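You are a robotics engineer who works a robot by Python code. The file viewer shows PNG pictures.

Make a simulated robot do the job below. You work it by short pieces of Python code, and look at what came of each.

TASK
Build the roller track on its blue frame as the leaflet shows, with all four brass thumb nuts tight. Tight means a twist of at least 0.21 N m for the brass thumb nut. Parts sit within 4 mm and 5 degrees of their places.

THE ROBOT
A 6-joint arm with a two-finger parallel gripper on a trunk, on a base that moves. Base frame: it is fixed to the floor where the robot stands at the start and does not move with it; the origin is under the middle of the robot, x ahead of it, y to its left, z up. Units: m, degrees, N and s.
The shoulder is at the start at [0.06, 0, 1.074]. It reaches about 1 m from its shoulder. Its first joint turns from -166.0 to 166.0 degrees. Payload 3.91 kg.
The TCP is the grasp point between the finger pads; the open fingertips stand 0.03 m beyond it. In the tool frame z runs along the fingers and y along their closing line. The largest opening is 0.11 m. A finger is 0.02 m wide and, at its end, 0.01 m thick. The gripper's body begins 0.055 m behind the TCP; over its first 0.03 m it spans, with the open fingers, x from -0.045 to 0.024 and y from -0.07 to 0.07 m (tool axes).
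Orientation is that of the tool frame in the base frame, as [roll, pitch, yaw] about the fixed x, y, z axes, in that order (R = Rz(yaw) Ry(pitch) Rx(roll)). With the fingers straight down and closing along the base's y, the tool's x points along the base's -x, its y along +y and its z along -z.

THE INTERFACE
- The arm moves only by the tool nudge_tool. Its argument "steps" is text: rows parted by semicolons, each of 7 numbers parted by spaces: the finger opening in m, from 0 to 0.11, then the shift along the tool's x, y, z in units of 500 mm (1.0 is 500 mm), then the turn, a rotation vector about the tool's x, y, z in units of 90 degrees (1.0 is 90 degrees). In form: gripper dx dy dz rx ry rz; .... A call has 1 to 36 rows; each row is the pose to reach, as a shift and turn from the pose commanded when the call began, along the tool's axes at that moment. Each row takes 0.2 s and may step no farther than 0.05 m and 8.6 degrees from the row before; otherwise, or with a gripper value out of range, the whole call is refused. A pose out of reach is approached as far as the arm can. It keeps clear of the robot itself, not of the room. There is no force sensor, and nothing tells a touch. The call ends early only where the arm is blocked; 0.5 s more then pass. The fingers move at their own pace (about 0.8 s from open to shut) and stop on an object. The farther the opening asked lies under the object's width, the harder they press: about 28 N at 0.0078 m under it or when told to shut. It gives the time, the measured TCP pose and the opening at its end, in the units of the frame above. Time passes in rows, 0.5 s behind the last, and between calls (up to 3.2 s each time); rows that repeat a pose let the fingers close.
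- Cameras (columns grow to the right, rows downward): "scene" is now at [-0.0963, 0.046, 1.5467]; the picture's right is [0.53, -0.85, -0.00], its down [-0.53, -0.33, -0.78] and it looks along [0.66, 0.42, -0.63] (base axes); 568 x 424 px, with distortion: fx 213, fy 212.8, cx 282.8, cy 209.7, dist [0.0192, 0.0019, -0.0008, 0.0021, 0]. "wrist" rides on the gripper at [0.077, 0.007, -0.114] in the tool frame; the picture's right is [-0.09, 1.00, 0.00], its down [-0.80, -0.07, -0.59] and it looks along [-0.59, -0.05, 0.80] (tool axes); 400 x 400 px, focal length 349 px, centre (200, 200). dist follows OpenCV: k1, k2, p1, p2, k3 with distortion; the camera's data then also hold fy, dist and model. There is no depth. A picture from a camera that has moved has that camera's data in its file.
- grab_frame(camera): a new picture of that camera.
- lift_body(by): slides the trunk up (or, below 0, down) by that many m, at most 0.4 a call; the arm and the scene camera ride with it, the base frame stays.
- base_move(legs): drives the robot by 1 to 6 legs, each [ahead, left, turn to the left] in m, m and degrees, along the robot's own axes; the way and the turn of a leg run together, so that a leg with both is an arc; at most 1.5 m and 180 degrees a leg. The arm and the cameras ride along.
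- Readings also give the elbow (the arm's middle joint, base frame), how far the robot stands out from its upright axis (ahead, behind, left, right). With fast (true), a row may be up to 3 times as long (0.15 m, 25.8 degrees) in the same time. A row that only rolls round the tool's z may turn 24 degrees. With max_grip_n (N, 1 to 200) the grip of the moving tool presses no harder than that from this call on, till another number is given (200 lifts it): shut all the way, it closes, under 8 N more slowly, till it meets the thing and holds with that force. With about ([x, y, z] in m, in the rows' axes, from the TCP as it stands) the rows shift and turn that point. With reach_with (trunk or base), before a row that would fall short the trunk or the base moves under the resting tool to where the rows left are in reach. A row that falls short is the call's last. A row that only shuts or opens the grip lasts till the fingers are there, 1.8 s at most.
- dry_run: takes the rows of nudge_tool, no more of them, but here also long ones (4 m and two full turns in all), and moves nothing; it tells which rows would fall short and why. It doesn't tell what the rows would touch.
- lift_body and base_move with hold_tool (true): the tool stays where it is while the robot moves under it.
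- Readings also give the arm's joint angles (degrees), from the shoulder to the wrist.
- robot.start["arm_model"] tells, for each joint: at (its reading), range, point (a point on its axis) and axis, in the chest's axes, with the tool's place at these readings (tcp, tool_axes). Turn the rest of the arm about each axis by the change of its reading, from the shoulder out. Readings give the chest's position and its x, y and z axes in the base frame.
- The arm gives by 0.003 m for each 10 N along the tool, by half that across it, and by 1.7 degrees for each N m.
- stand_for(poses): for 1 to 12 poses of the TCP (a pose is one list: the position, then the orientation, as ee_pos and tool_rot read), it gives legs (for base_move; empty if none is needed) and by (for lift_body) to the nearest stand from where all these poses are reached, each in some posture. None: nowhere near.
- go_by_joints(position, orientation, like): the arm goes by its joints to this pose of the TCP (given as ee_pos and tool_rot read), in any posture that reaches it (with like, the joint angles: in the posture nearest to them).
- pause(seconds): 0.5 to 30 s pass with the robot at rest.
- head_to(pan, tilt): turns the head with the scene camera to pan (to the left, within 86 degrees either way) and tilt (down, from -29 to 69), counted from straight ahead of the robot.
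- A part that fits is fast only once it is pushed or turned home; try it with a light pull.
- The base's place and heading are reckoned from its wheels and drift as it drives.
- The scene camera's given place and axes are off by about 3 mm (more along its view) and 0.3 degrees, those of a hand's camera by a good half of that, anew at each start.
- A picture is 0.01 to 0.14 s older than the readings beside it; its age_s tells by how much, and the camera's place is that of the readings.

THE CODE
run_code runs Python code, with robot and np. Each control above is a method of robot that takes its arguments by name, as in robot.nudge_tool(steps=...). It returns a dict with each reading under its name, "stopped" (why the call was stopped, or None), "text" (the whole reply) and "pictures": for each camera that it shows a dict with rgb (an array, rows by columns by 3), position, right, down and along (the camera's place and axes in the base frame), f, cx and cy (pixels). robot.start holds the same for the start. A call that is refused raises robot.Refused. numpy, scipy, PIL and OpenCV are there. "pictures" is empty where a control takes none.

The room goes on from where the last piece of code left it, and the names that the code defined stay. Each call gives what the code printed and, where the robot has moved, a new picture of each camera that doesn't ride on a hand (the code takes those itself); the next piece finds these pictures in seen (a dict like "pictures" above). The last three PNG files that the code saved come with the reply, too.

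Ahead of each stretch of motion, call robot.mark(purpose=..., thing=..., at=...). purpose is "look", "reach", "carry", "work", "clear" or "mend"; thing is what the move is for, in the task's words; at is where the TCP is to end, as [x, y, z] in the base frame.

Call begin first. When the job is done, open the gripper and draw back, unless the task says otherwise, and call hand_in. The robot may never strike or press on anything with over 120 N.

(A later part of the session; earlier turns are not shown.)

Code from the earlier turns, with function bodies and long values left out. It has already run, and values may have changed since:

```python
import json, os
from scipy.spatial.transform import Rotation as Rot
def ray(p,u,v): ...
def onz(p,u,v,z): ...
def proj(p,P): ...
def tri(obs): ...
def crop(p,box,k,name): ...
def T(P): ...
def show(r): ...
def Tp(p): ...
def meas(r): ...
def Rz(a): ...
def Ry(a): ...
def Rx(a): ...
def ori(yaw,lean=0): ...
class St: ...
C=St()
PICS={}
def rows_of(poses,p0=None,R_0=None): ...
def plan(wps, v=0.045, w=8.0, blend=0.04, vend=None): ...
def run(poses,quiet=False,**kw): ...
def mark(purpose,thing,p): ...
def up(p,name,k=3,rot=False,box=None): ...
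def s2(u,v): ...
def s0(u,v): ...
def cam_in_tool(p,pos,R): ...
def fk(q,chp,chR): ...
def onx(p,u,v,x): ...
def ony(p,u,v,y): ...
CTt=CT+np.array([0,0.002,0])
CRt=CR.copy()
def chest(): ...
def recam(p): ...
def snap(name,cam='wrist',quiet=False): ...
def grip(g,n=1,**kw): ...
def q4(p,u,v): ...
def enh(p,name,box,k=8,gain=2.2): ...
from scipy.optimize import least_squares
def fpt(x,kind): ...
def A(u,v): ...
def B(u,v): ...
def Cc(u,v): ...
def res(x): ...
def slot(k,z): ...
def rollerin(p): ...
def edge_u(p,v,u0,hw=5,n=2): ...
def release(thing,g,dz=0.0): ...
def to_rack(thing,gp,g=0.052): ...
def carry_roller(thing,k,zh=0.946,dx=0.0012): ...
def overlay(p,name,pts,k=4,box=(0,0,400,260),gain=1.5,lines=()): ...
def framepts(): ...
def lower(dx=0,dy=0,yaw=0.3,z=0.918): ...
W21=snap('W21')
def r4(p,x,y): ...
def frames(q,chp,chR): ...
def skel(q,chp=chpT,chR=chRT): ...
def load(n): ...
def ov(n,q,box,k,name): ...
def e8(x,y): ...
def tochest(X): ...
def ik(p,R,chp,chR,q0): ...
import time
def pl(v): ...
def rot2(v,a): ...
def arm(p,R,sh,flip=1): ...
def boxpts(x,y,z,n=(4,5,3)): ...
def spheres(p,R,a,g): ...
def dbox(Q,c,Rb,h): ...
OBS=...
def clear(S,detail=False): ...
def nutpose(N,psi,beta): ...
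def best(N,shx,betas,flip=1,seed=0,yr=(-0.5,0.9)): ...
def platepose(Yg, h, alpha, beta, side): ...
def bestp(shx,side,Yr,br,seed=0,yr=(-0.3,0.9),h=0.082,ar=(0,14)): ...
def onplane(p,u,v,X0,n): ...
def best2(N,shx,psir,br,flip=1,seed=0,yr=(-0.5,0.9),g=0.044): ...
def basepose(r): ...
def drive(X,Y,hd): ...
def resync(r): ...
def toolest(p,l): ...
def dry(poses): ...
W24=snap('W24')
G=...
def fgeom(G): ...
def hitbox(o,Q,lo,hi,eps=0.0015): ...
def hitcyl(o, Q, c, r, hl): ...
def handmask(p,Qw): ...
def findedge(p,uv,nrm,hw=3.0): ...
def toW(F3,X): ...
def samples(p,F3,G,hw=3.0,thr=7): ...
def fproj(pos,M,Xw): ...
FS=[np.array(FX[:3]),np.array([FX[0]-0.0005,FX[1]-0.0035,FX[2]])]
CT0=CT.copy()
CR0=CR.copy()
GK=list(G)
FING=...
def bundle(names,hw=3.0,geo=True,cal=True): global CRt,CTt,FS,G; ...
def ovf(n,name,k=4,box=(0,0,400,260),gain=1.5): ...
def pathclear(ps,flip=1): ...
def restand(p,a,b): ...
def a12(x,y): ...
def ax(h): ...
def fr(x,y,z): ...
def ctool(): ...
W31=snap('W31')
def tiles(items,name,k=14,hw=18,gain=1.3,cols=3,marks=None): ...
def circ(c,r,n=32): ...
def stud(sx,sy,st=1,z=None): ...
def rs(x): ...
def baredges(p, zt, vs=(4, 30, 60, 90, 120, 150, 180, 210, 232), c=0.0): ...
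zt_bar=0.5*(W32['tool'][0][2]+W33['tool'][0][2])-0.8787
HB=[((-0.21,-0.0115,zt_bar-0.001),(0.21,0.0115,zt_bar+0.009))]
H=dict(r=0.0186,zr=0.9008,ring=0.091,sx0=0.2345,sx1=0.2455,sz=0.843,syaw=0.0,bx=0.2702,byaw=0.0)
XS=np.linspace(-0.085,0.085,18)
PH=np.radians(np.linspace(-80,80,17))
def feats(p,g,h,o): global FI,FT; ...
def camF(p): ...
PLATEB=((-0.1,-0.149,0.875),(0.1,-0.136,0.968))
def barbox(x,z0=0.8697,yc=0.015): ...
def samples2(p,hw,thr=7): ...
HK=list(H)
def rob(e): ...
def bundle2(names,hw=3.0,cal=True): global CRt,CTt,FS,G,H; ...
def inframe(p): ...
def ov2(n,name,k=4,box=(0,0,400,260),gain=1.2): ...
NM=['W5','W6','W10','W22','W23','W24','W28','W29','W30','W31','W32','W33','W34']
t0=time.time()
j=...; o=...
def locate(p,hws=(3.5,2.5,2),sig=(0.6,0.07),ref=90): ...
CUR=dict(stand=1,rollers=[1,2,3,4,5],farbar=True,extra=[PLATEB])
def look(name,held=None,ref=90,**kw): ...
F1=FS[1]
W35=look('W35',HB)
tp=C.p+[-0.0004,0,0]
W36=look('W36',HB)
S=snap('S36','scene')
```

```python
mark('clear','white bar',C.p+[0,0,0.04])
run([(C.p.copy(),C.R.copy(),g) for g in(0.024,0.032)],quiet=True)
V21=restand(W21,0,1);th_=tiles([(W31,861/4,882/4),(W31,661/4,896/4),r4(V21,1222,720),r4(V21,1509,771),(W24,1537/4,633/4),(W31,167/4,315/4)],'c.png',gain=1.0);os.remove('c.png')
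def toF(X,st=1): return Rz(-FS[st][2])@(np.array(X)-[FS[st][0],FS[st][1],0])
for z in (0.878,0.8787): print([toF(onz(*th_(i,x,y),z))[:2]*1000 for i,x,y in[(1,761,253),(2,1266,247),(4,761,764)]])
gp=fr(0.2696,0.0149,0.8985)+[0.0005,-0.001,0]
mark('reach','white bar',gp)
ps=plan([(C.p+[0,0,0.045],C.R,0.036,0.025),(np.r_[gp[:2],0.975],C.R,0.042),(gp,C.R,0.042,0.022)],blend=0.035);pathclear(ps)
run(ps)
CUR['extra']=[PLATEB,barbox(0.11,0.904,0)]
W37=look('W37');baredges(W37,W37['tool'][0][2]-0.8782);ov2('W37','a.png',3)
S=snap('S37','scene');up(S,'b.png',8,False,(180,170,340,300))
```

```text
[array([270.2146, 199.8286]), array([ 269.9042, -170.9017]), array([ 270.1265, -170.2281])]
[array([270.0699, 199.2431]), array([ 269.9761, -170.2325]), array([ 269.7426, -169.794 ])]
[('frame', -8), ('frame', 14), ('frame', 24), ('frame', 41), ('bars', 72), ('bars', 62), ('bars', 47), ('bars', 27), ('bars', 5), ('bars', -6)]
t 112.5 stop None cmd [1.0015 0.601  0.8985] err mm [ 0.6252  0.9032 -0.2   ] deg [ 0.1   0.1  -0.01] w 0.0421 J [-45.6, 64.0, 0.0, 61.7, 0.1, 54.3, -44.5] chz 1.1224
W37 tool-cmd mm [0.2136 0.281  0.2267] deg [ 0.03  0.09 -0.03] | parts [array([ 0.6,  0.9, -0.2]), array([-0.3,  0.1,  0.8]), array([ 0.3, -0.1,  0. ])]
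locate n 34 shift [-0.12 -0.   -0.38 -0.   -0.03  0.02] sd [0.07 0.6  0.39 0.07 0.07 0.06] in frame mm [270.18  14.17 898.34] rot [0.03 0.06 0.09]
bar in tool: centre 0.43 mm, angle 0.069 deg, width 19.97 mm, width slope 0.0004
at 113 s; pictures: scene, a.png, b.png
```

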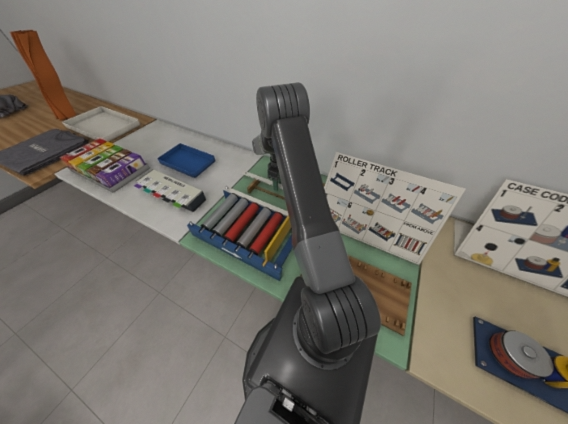

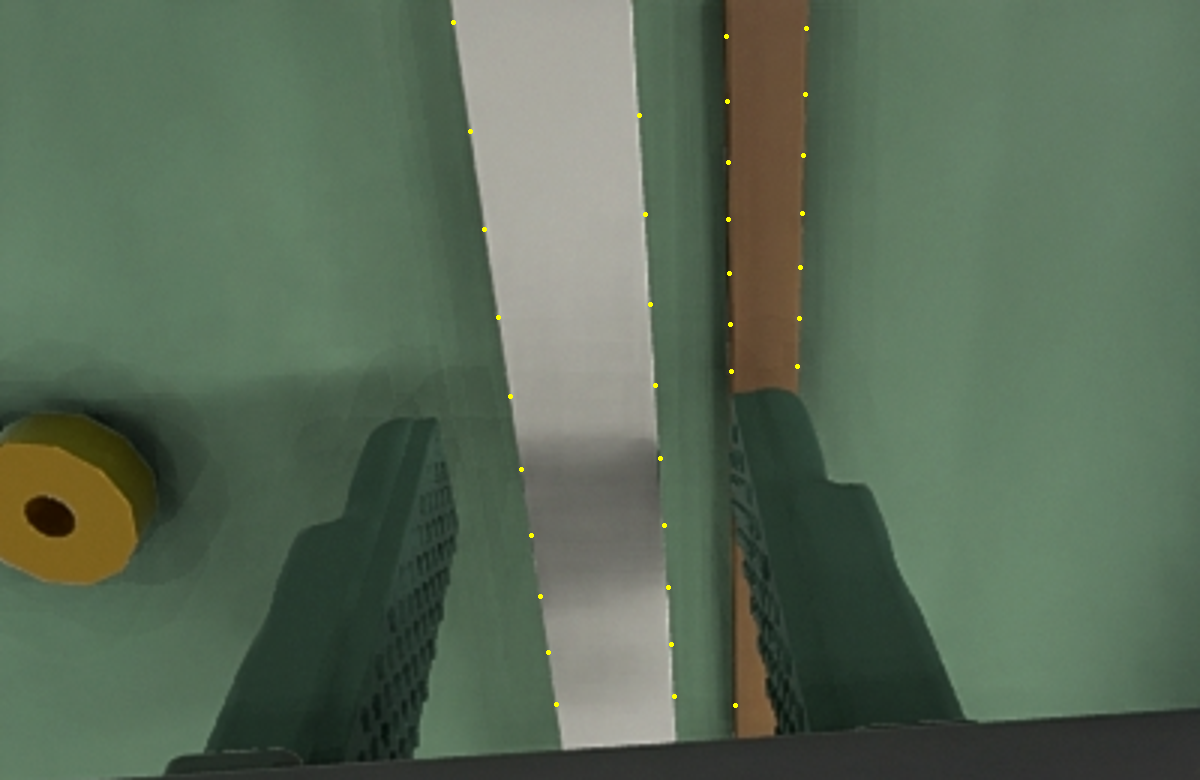

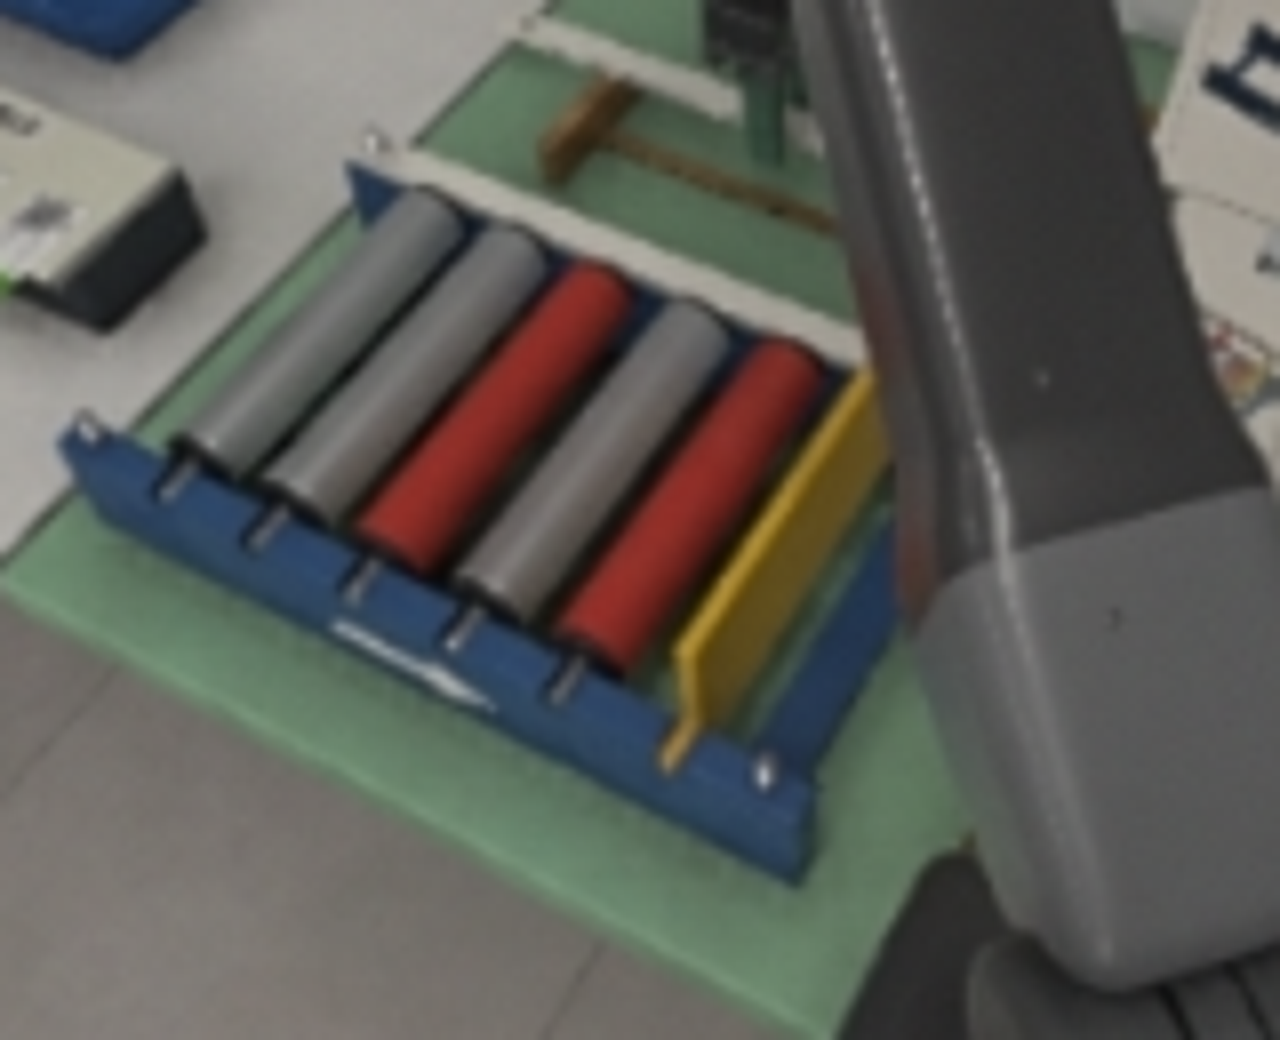

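```python
grip(0.008)
W38=look('W38',HB);zt_bar=0.5*(W37['tool'][0][2]+W38['tool'][0][2])-0.8782;baredges(W38,zt_bar)
def nuthole(p,u0,v0,hw=12):
    a=p['rgb'][max(0,int(v0)-hw):int(v0)+hw,max(0,int(u0)-hw):int(u0)+hw].astype(float);g=a[...,0]+a[...,1];t=(np.percentile(g,3)+np.percentile(g,80))/2
    from scipy.ndimage import label
    L,n=label(g<t);k=L[int(v0)-max(0,int(v0)-hw),int(u0)-max(0,int(u0)-hw)];ys,xs=np.where(L==k)
    return (p,xs.mean()+.5+max(0,int(u0)-hw),ys.mean()+.5+max(0,int(v0)-hw))
hA=[nuthole(W31,167/4,315/4,8),nuthole(W37,50/3,516/3),nuthole(W38,50/3,516/3)];print([h[1:] for h in hA]);X,e=tri(hA);print('nutA',X,e,[onz(*h,X[2]) for h in hA])
tp=fr(-0.1099,0,0.960)+[0.0,-0.0008,0];Rb=ori(90+F1[2])
mark('carry','white bar',fr(-0.1099,0,0.934))
ps=plan([(np.r_[C.p[:2],1.03],Rb,0.008,0.03),(tp+[-0.016,0,0.075],Rb,0.008),(tp+[-0.01,0,0.012],Rb,0.008,0.022),(tp,Rb,0.008,0.008)],blend=0.04);dry(ps)
print([(round(toF(p)[0],3),round(p[2],3)) for p,R,g in ps])
run(ps)
CUR['farbar']=False;HB=[((-0.21,-0.0115,zt_bar-0.001),(0.21,0.0115,zt_bar+0.009))]
W39=look('W39',HB);baredges(W39,zt_bar);ov2('W39','a.png',3)
S=snap('S39','scene');up(S,'b.png',8,False,(170,170,330,300))
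```

```text
t 113.3 stop None cmd [1.0015 0.601  0.8985] err mm [ 0.7508  1.3974 -0.3   ] deg [-0.2   0.3  -0.01] w 0.019 J [-45.6, 64.1, 0.0, 61.5, 0.1, 54.4, -44.5] chz 1.1224
W38 tool-cmd mm [ 0.7705  1.3174 -0.4903] deg [-0.09  0.16 -0.04] | parts [array([ 0.8,  1.4, -0.3]), array([0.3, 0.8, 0.7]), array([ 1.3,  1.8, -1.8])]
locate n 23 shift [-0.73 -0.01 -0.75  0.01 -0.03 -0.01] sd [0.12 0.6  0.48 0.07 0.07 0.07] in frame mm [270.14  15.21 897.26] rot [-0.09  0.13  0.04]
bar in tool: centre -0.07 mm, angle 0.078 deg, width 19.87 mm, width slope 0.0012
[(np.float64(41.68181818181818), np.float64(78.99090909090908)), (np.float64(16.765060240963855), np.float64(172.36144578313252)), (np.float64(16.25147928994083), np.float64(171.7603550295858))]
nutA [1.0989 0.6139 0.8522] [0.00034421702937929323, 0.00021701642469326937, 0.00047707397697941886] [array([1.0992, 0.6138, 0.8522]), array([1.0991, 0.6141, 0.8522]), array([1.0983, 0.6139, 0.8522])]
every row is in reach
[(np.float64(0.27), np.float64(0.913)), (np.float64(0.27), np.float64(0.941)), (np.float64(0.27), np.float64(0.97)), (np.float64(0.27), np.float64(0.998)), (np.float64(0.262), np.float64(1.018)), (np.float64(0.233), np.float64(1.03)), (np.float64(0.19), np.float64(1.031)), (np.float64(0.147), np.float64(1.032)), (np.float64(0.105), np.float64(1.032)), (np.float64(0.062), np.float64(1.033)), (np.float64(0.019), np.float64(1.033)), (np.float64(-0.023), np.float64(1.034)), (np.float64(-0.066), np.float64(1.034)), (np.float64(-0.105), np.float64(1.032)), (np.float64(-0.121), np.float64(1.02)), (np.float64(-0.123), np.float64(1.002)), (np.float64(-0.121), np.float64(0.984)), (np.float64(-0.117), np.float64(0.97)), (np.float64(-0.112), np.float64(0.963)), (np.float64(-0.11), np.float64(0.96))]
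t 118.5 stop None cmd [0.6217 0.5827 0.96  ] err mm [ 0.1592  0.2918 -1.1   ] deg [-0.1   0.2   0.09] w 0.019 J [-83.9, 38.8, 0.0, 105.9, 0.2, 35.3, -6.3] chz 1.1211
W39 tool-cmd mm [-0.263   0.2125 -0.7076] deg [-0.07  0.12  0.07] | parts [array([ 0.2,  0.3, -1.1]), array([-1.3, -0. , -0.5]), array([ 0.3,  0.3, -0.5])]
locate n 54 shift [ 0.6  -0.32  0.5   0.02 -0.02  0.  ] sd [0.11 0.14 0.3  0.07 0.07 0.06] in frame mm [-109.57   -0.91  959.8 ] rot [-0.06  0.1   0.07]
bar in tool: centre -0.11 mm, angle 0.080 deg, width 20.03 mm, width slope -0.0012
at 119 s; pictures: scene, a.png, b.png
```

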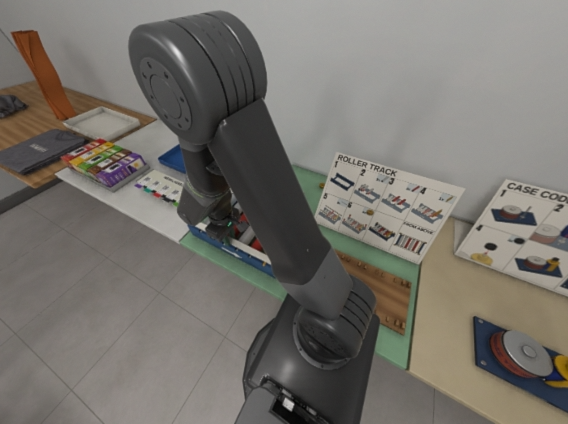

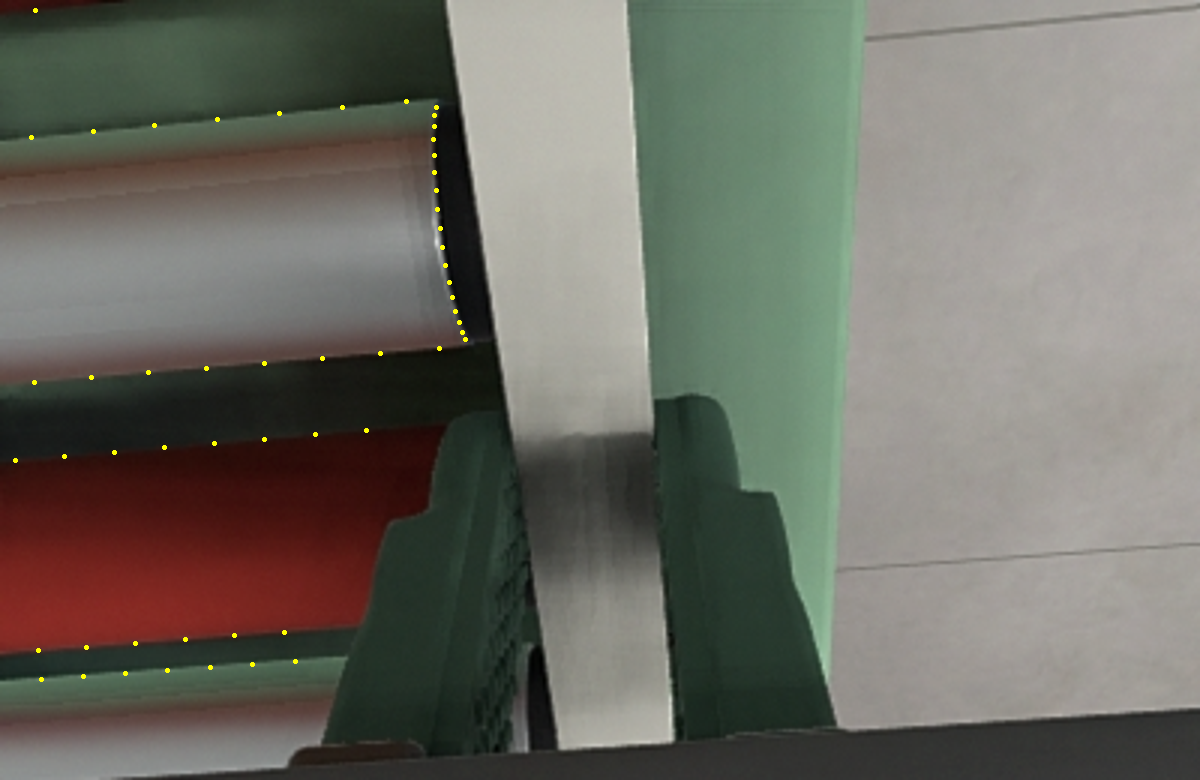

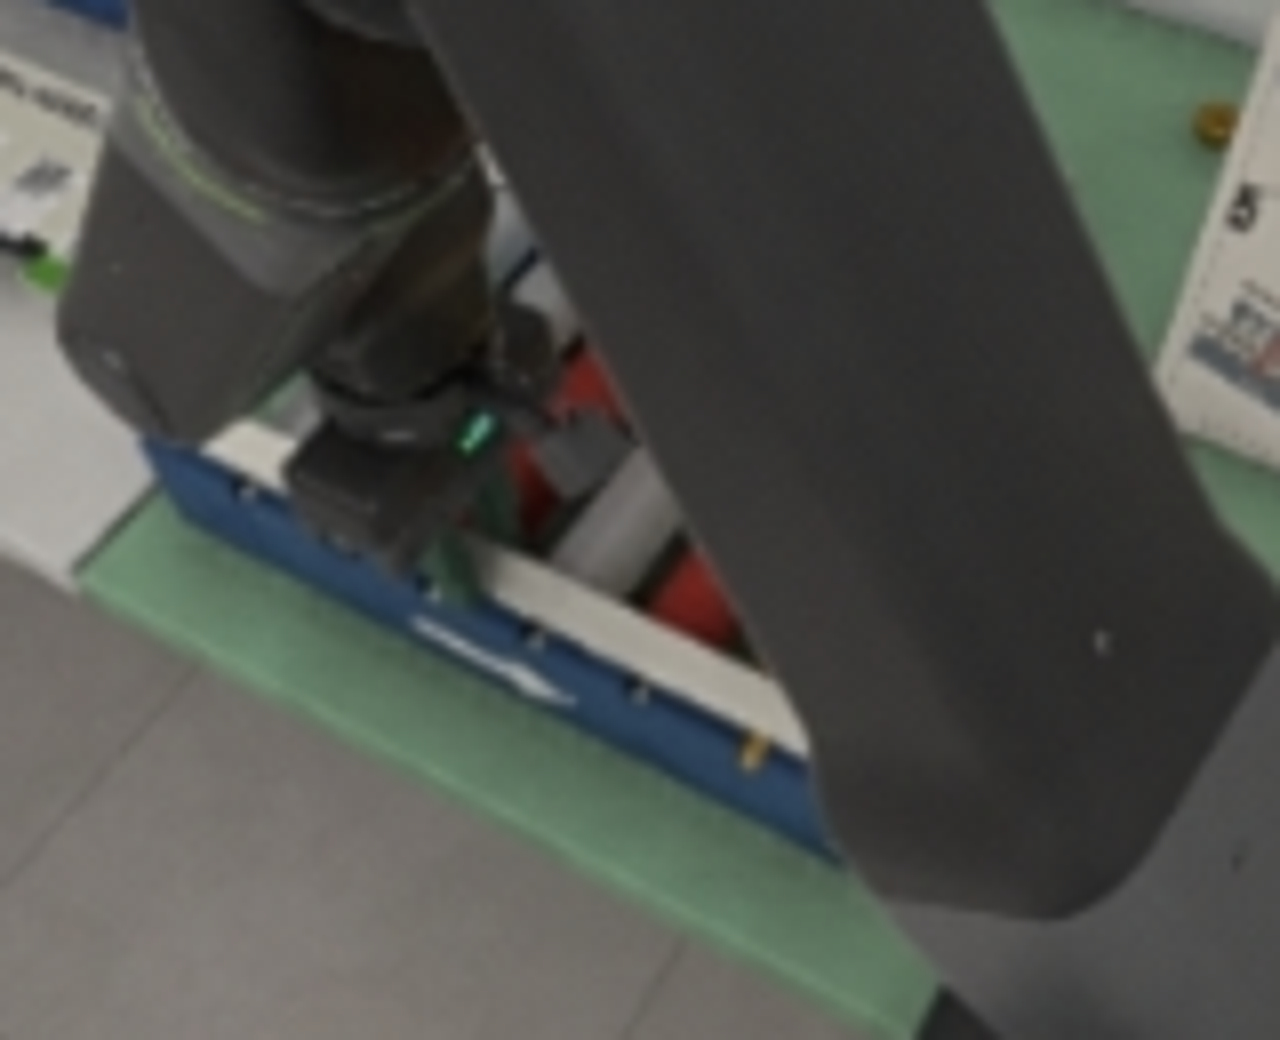

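```python
tp=C.p+[-0.0002,0.0010,0]
run([(tp-[0,0,d],C.R,0.008) for d in(0.001,0.002,0.0035,0.0055,0.0075,0.0095)])
W40=look('W40',HB);baredges(W40,zt_bar);ov2('W40','a.png',3)
```

```text
t 120.0 stop None cmd [0.6215 0.5837 0.9505] err mm [ 0.1478  1.1667 -0.3   ] deg [-0.1   0.2   0.09] w 0.019 J [-83.9, 40.1, 0.0, 105.8, 0.2, 34.0, -6.3] chz 1.1211
W40 tool-cmd mm [-0.1462  0.8648 -0.0294] deg [-0.04  0.1   0.05] | parts [array([ 0.1,  1.2, -0.3]), array([-0.9,  1. ,  0.2]), array([0.3, 0.4, 0. ])]
locate n 51 shift [ 0.83 -0.58  0.05  0.01 -0.02  0.01] sd [0.1  0.14 0.3  0.07 0.07 0.06] in frame mm [-109.41    0.48  950.52] rot [-0.03  0.08  0.07]
bar in tool: centre -0.11 mm, angle 0.079 deg, width 20.02 mm, width slope -0.0011
at 120 s; pictures: scene, a.png
```

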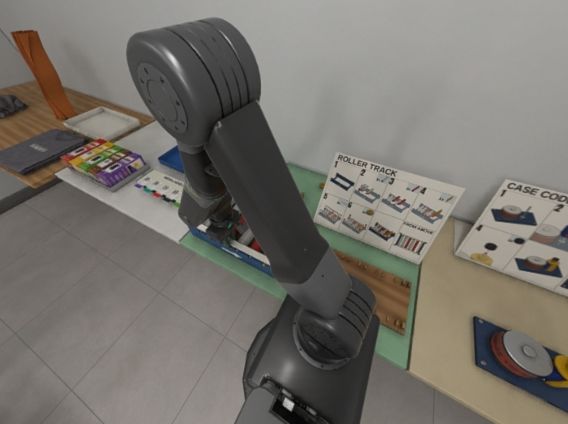

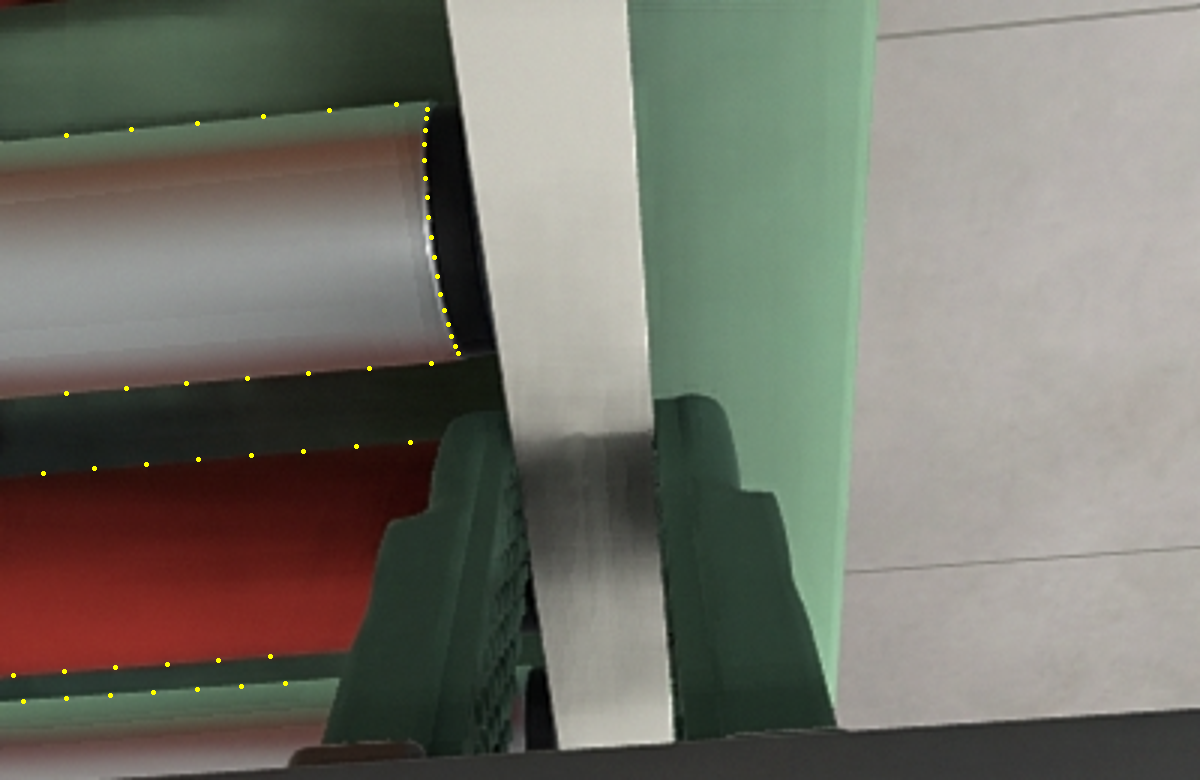

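```python
tp=C.p+[-0.0002,-0.0002,0]
run([(np.r_[tp[:2],z],C.R,0.008) for z in(0.947,0.943,0.939,0.936,0.9342)])
W41=look('W41',HB);baredges(W41,zt_bar)
assert abs(W41['tool'][0][2]-0.9342)<0.0015
mark('clear','white bar',C.p+[0,0,0.04])
run([(C.p.copy(),C.R.copy(),g) for g in(0.024,0.032)],quiet=True)
CUR['extra']=[PLATEB,barbox(0.11,0.904,0),barbox(-0.11,0.904,0)]
OBS.pop('bars');OBS['rest']=(np.array([0.972,0.6,0.853]),np.eye(3),np.array([0.055,0.13,0.018]))
NA=np.array([1.099,0.614,0.8522])
enh(W37,'c.png',(0,130,70,200),12,1.5)
# corners of the nut's top face, to line the pads up with a pair of flats
print([np.degrees(np.arctan2(*(onz(W37,u/3,v/3,0.8522)-NA)[1::-1])).round(1) for u,v in[(52,447),(92,463),(121,493),(137,532),(130,565),(103,583)]],[np.linalg.norm(onz(W37,u/3,v/3,0.8522)-NA).round(4) for u,v in[(52,447),(92,463),(121,493),(137,532),(130,565),(103,583)]])
Rn=ori(165);gp=np.r_[NA[:2],0.8648]+[-0.0003,-0.0005,0]
mark('reach','brass thumb nut',gp)
ps=plan([(C.p+[0,0,0.075],C.R,0.036,0.03),([0.86,0.6,1.025],ori(128),0.046),(gp+[0,0,0.10],Rn,0.046),(gp+[0,0,0.03],Rn,0.046,0.03)],blend=0.04);pathclear(ps);dry(ps)
run(ps)
W42=snap('W42');enh(W42,'a.png',(100,40,300,240),6,1.5)
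S=snap('S42','scene');up(S,'b.png',8,False,(170,170,330,300))
```

```text
t 121.4 stop None cmd [0.6213 0.5835 0.9342] err mm [ 0.3827 -0.6454 -0.8   ] deg [-0.2   0.3   0.09] w 0.019 J [-83.9, 42.4, 0.0, 106.0, 0.3, 31.6, -6.4] chz 1.1211
W41 tool-cmd mm [ 0.104  -0.231  -0.0597] deg [-0.11  0.16  0.07] | parts [array([ 0.4, -0.6, -0.8]), array([-0.9,  0.6, -0.1]), array([ 0.8, -0.6,  0.7])]
locate n 49 shift [ 0.59  0.13 -0.09  0.02 -0.01  0.01] sd [0.09 0.11 0.25 0.07 0.07 0.06] in frame mm [-109.61   -0.1   934.05] rot [-0.09  0.15  0.08]
bar in tool: centre -0.07 mm, angle 0.046 deg, width 19.98 mm, width slope -0.0005
[np.float64(-112.7), np.float64(-138.6), np.float64(-165.2), np.float64(162.9), np.float64(133.0), np.float64(105.5)] [np.float64(0.0146), np.float64(0.015), np.float64(0.0147), np.float64(0.0149), np.float64(0.0154), np.float64(0.0154)]
[('frame', -5), ('frame', 24), ('frame', 46), ('frame', 58), ('frame', 61), ('frame', 64), ('frame', 67), ('frame', 69), ('frame', 65), ('frame', 69), ('frame', 97), ('rest', 92), ('wall', 71), ('wall', 34), ('wall', 22), ('wall', 22), ('wall', 22)]
every row is in reach
t 126.9 stop None cmd [1.0987 0.6135 0.8948] err mm [1.4263 0.815  0.5   ] deg [ 0.29 -0.08 -0.27] w 0.046 J [-40.6, 74.0, 0.0, 38.9, 0.3, 66.7, -123.7] chz 1.1214
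W42 tool-cmd mm [1.3201 0.9794 0.3597] deg [ 0.35 -0.05 -0.28] | parts [array([1.4, 0.8, 0.5]), array([0.4, 2. , 0.8]), array([ 2.1,  0.1, -0.2])]
at 127 s; pictures: scene, c.png, a.png, b.png
```

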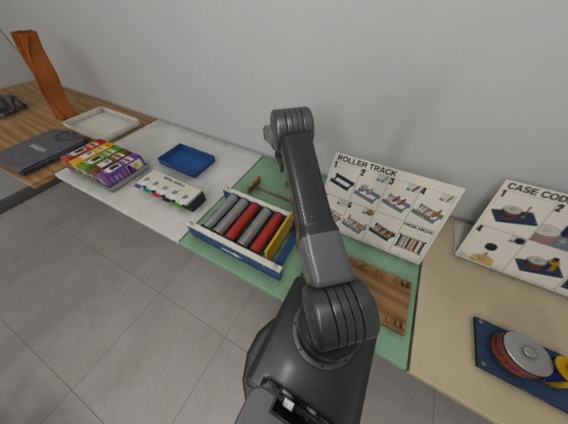

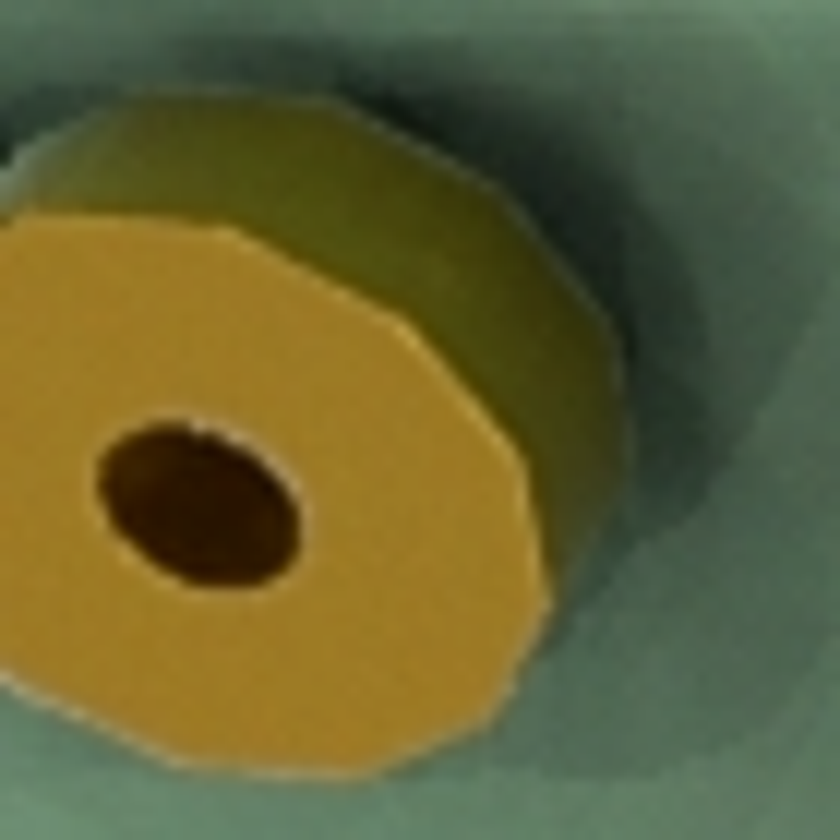

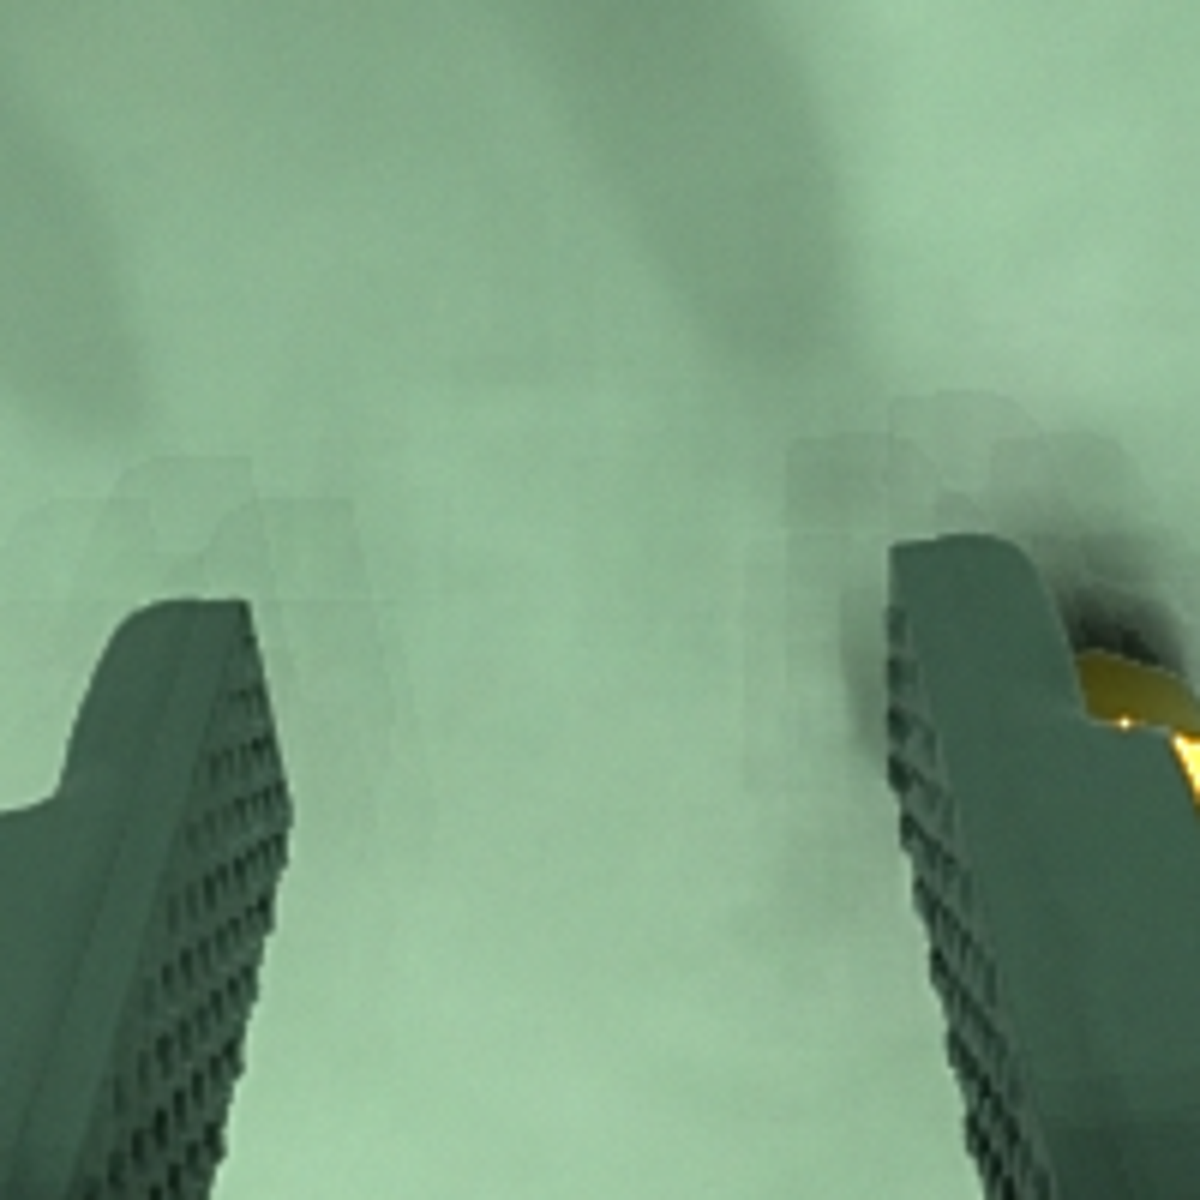

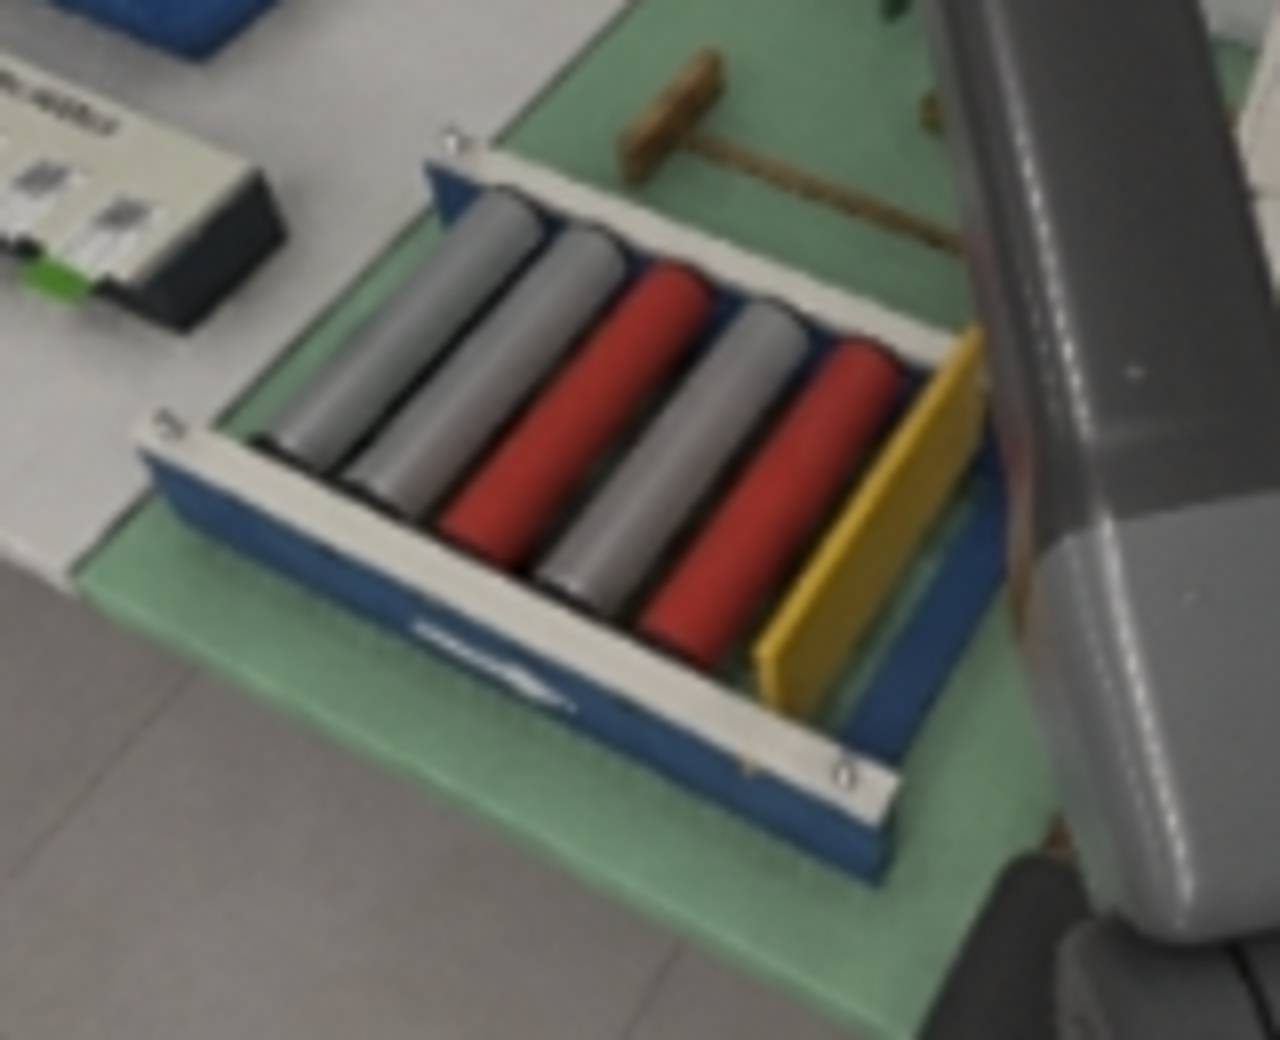

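```python
enh(W42,'a.png',(0,0,400,260),4,1.5)
S42=PICS['S42'];S31=PICS['S31']
a=np.hstack([S31['rgb'][150:215,255:335],PICS['S39']['rgb'][150:215,255:335],S42['rgb'][150:215,255:335]]);enh(dict(rgb=a),'b.png',None,7,1.4)
print(onz(S42,170+930/8,170+110/8,0.846),onz(S31,180+838/8,170+55/8,0.846))
```

```text
[1.056  0.5876 0.846 ] [1.0976 0.6187 0.846 ]
at 127 s; pictures: a.png, b.png
```

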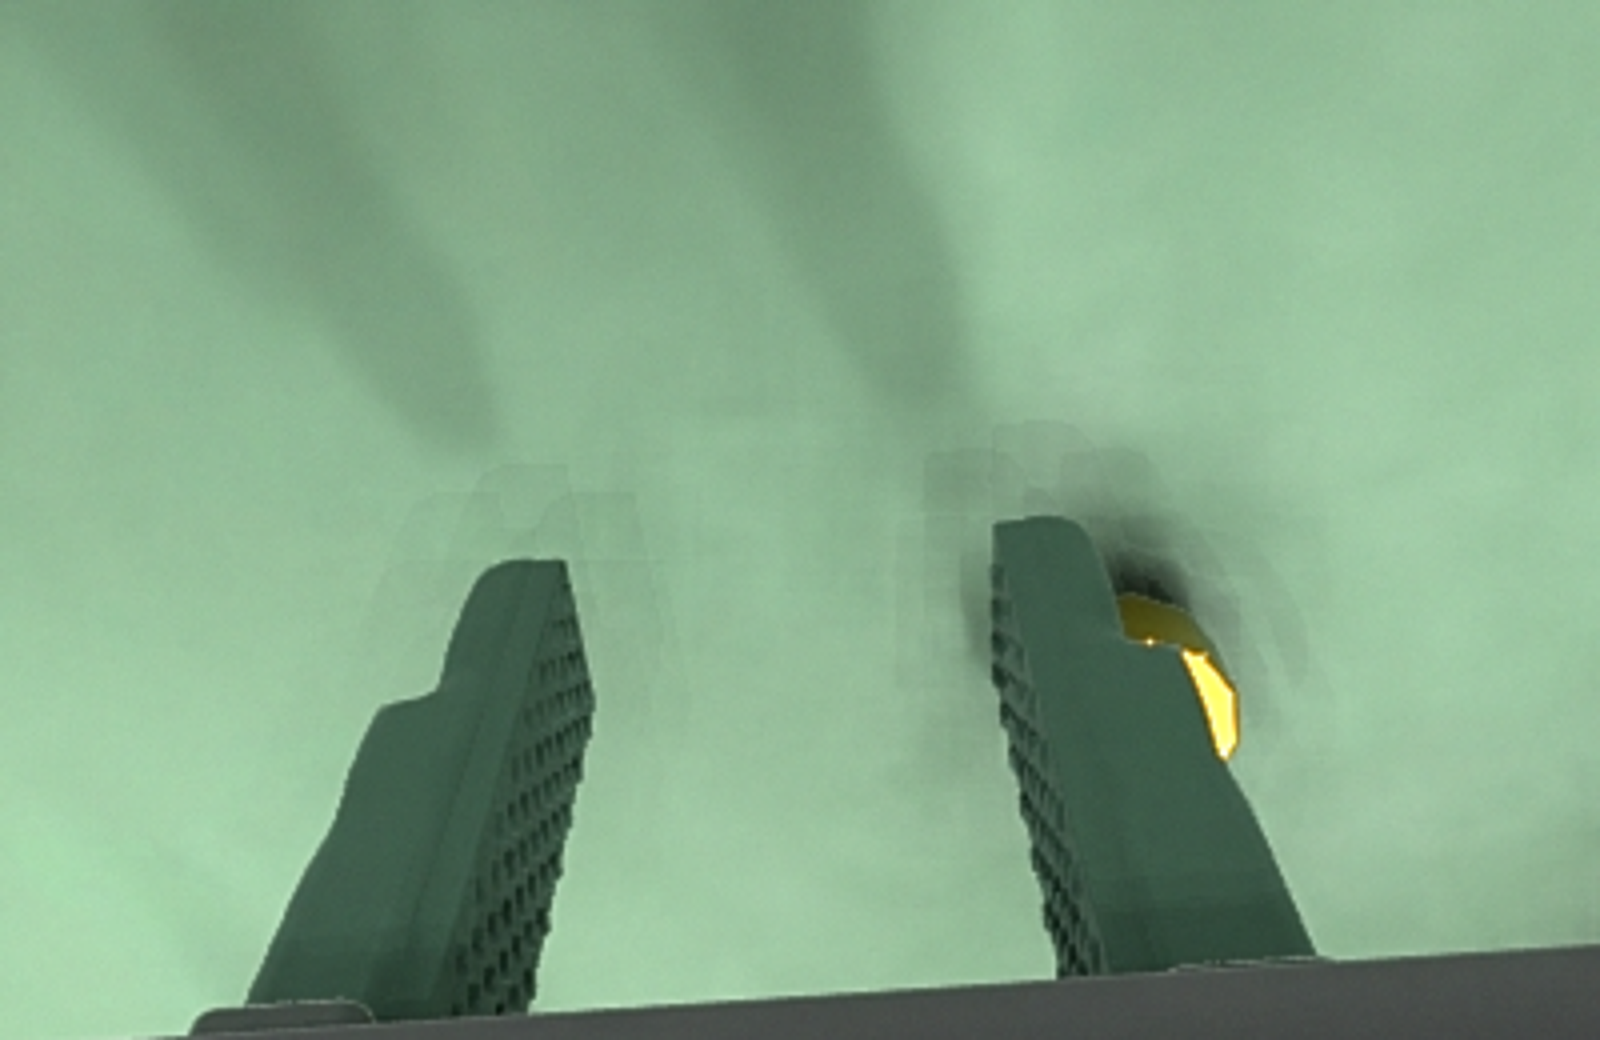

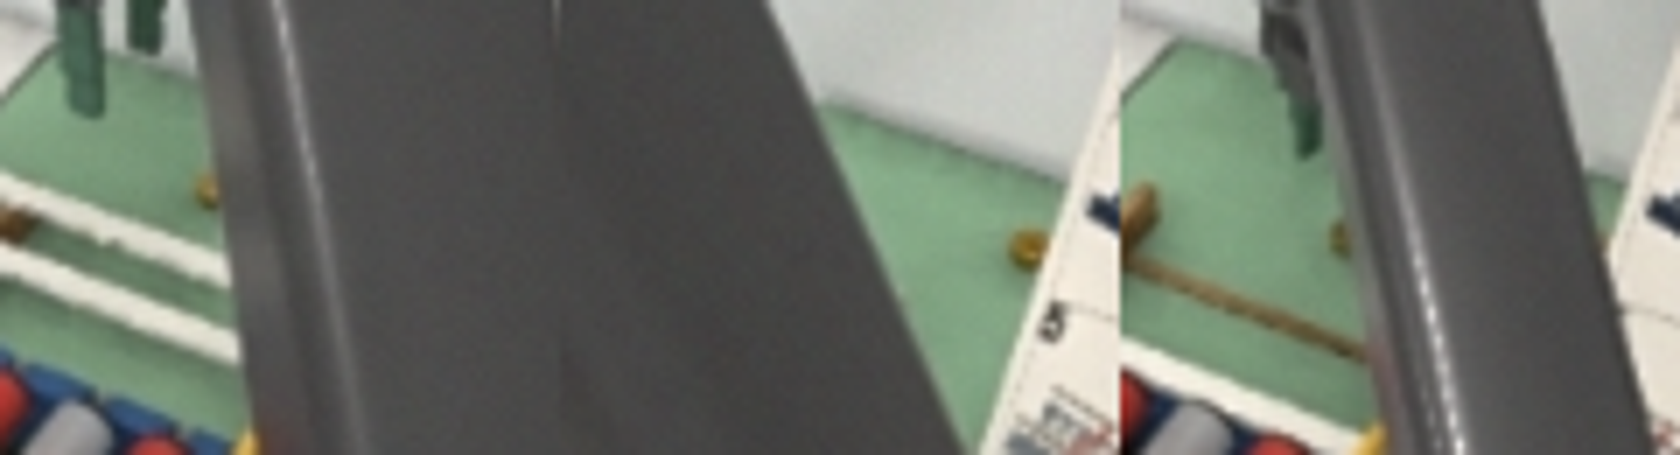

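```python
Q=np.array([onz(W42,u/4,v/4,z)[:2] for u,v,z in[(1205,652,.8522),(1237,690,.8522),(1238,745,.8522),(1150,642,.8522),(1122,592,.8365),(1175,605,.8365)]])
o=least_squares(lambda c:np.linalg.norm(Q-c,axis=1)-0.015,[1.07,0.575]);print(o.x,o.fun)
gp=np.r_[o.x,0.8648]+[-0.001,-0.0008,0]
mark('mend','brass thumb nut',gp)
ps=plan([(gp+[0,0,0.028],Rn,0.046,0.03)]);pathclear(ps)
run(ps)
W43=snap('W43');enh(W43,'a.png',(100,60,300,240),6,1.2)
```

```text
[1.0592 0.5811] [ 0.0009  0.0003 -0.0004  0.0004 -0.0008 -0.0007]
[('wall', 32), ('rest', 23), ('rest', 13)]
t 128.0 stop None cmd [1.0582 0.5803 0.8928] err mm [ 1.319   1.5238 -0.9   ] deg [ 0.34  0.12 -0.17] w 0.046 J [-40.8, 67.8, 0.0, 53.9, 0.3, 57.9, -123.6] chz 1.1214
W43 tool-cmd mm [ 0.9159  1.1176 -1.1183] deg [ 0.39 -0.01 -0.21] | parts [array([ 1.3,  1.5, -0.9]), array([ 0.1,  2.3, -0.4]), array([ 1.4, -0.5, -2. ])]
at 128 s; pictures: scene, a.png
```

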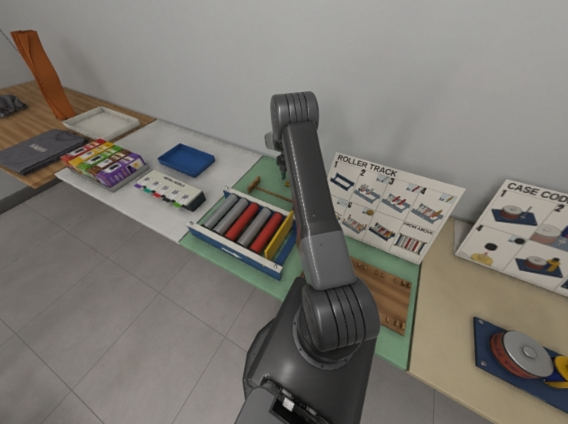

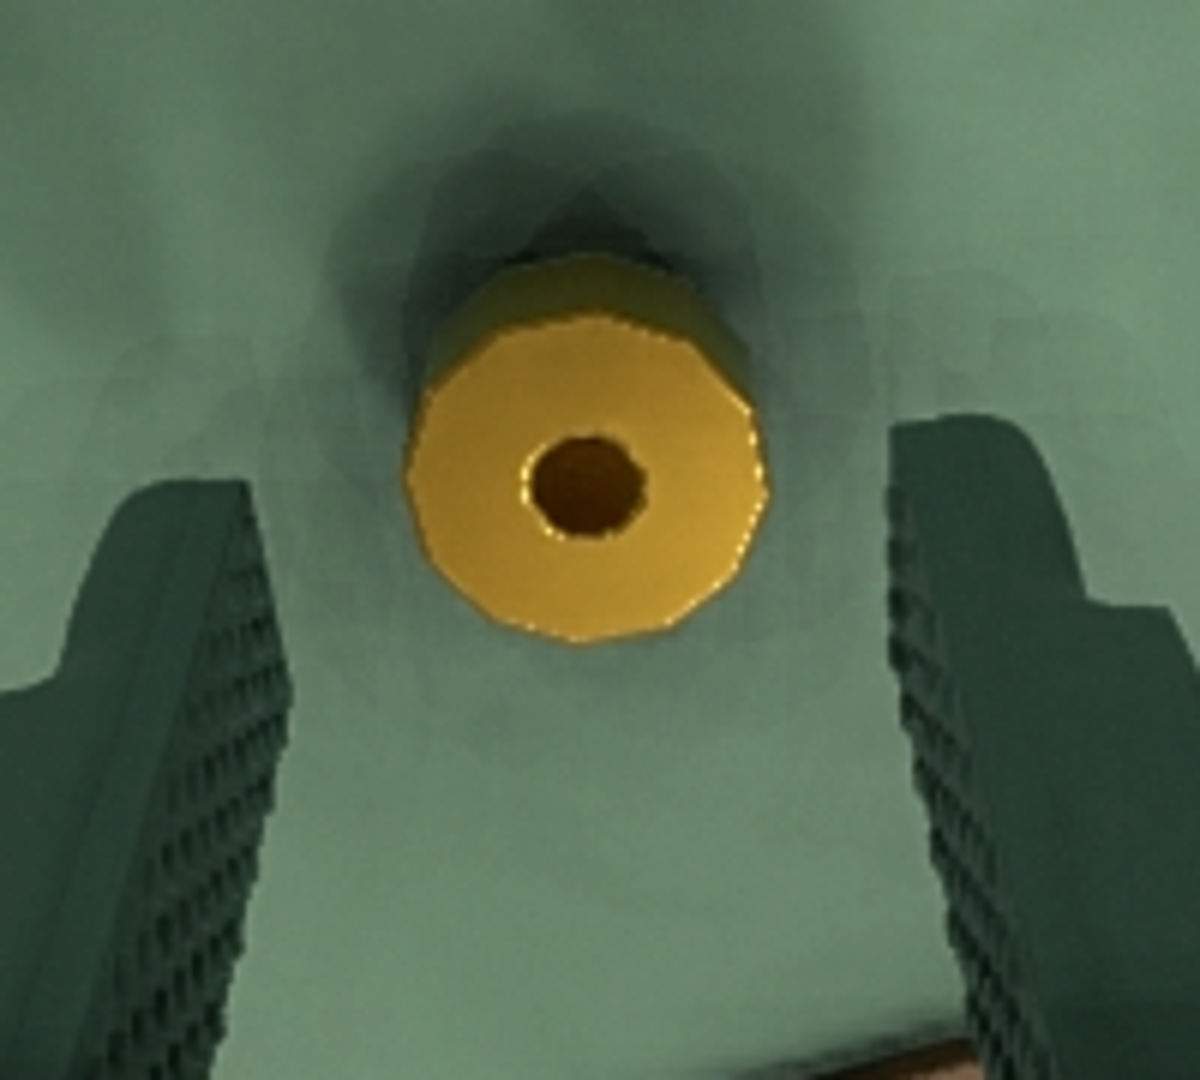

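```python
NR=dict(R=0.0155,rb=0.0048)
def nutpts(x,R,rb):
    a=np.radians(x[3]+15+30*np.arange(13));V=np.c_[R*np.cos(a),R*np.sin(a),0*a];X=[];D=[]
    for t in(0.25,0.5,0.75): X.append(V[:-1]+(V[1:]-V[:-1])*t);D.append(V[1:]-V[:-1])
    b=np.radians(np.arange(0,360,15));X.append(np.c_[rb*np.cos(b),rb*np.sin(b),0*b]);D.append(np.c_[-np.sin(b),np.cos(b),0*b])
    return np.vstack(X)+x[:3],np.vstack(D)
def fitnut(p,x0,fixz=True,fitR=False,cam=None,name=None,mask=True,quiet=False):
    # x = centre of the top face (x,y,z) and the angle of a flat's normal; tool axes unless cam is given
    cam=ctool() if cam is None else cam;best=None
    for a0 in(0,10,20):
        x=np.r_[x0[:3],a0,NR['R'],NR['rb']]
        for hw in(7,4,2.5,2):
            X,D=nutpts(x,x[4],x[5]);uv=proj(cam,X);d=proj(cam,X+D/np.linalg.norm(D,axis=1)[:,None]*1e-4)-uv;d/=np.linalg.norm(d,axis=1)[:,None];nr=np.c_[-d[:,1],d[:,0]]
            off,gm,ok=findedge(p,uv,nr,hw);ok&=gm>6
            if mask: ok&=np.abs(X[:,1])<p['w']/2-0.002
            tg=uv+nr*off[:,None];xs=x.copy()
            def res(y):
                z=xs+y*[1e-3,1e-3,1e-3,1,1e-3,1e-3];e=((proj(cam,nutpts(z,z[4],z[5])[0])-tg)*nr).sum(1)[ok]
                return np.r_[rob(e*(0.3 if hw>3 else 1)),(z[2]-x0[2])*1000*(100 if fixz else 0.05),(z[4]-NR['R'])*1000*(0.05 if fitR else 100),(z[5]-NR['rb'])*1000*(0.05 if fitR else 100)]
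            o=least_squares(res,np.zeros(6),diff_step=None,x_scale=1.0);x=xs+o.x*[1e-3,1e-3,1e-3,1,1e-3,1e-3]
        c=o.cost/max(ok.sum(),1)
        if best is None or c<best[0]: best=(c,x,ok.sum())
    c,x,n=best;x[3]=(x[3]+15)%30-15
    if not quiet: print('nut mm',(x[:3]*1000).round(2),'flat %.1f deg'%x[3],'R,rb',(x[4:]*1000).round(2),'cost %.2f n %d'%(c,n))
    if name:
        q=dict(cam);q['rgb']=p['rgb'];uv=proj(cam,x[:3])[0].astype(int);overlay(q,name,nutpts(x,x[4],x[5])[0],6,(uv[0]-80,uv[1]-70,uv[0]+80,uv[1]+65),1.2)
    return x
def nutguess(p,z,cam=None):
    a=p['rgb'].astype(float);m=(a[...,0]>a[...,1]*1.12)&(a[...,1]>a[...,2]*1.7)&(a[...,0]>70);m[:, :120]=False;m[:,280:]=False;m[245:]=False
    from scipy.ndimage import label,binary_fill_holes
    L,n=label(binary_fill_holes(m));k=np.argmax(np.bincount(L.ravel())[1:])+1;ys,xs=np.where(L==k)
    return onz(ctool() if cam is None else cam,xs.mean()+.5,ys.mean()+.5,z)
zn=W43['tool'][0][2]-0.8522
x=fitnut(W43,nutguess(W43,zn),fitR=True,name='a.png')
```

```text
nut mm [ 1.22  0.63 39.48] flat -6.9 deg R,rb [14.54  4.51] cost 0.04 n 60
at 128 s; pictures: a.png
```

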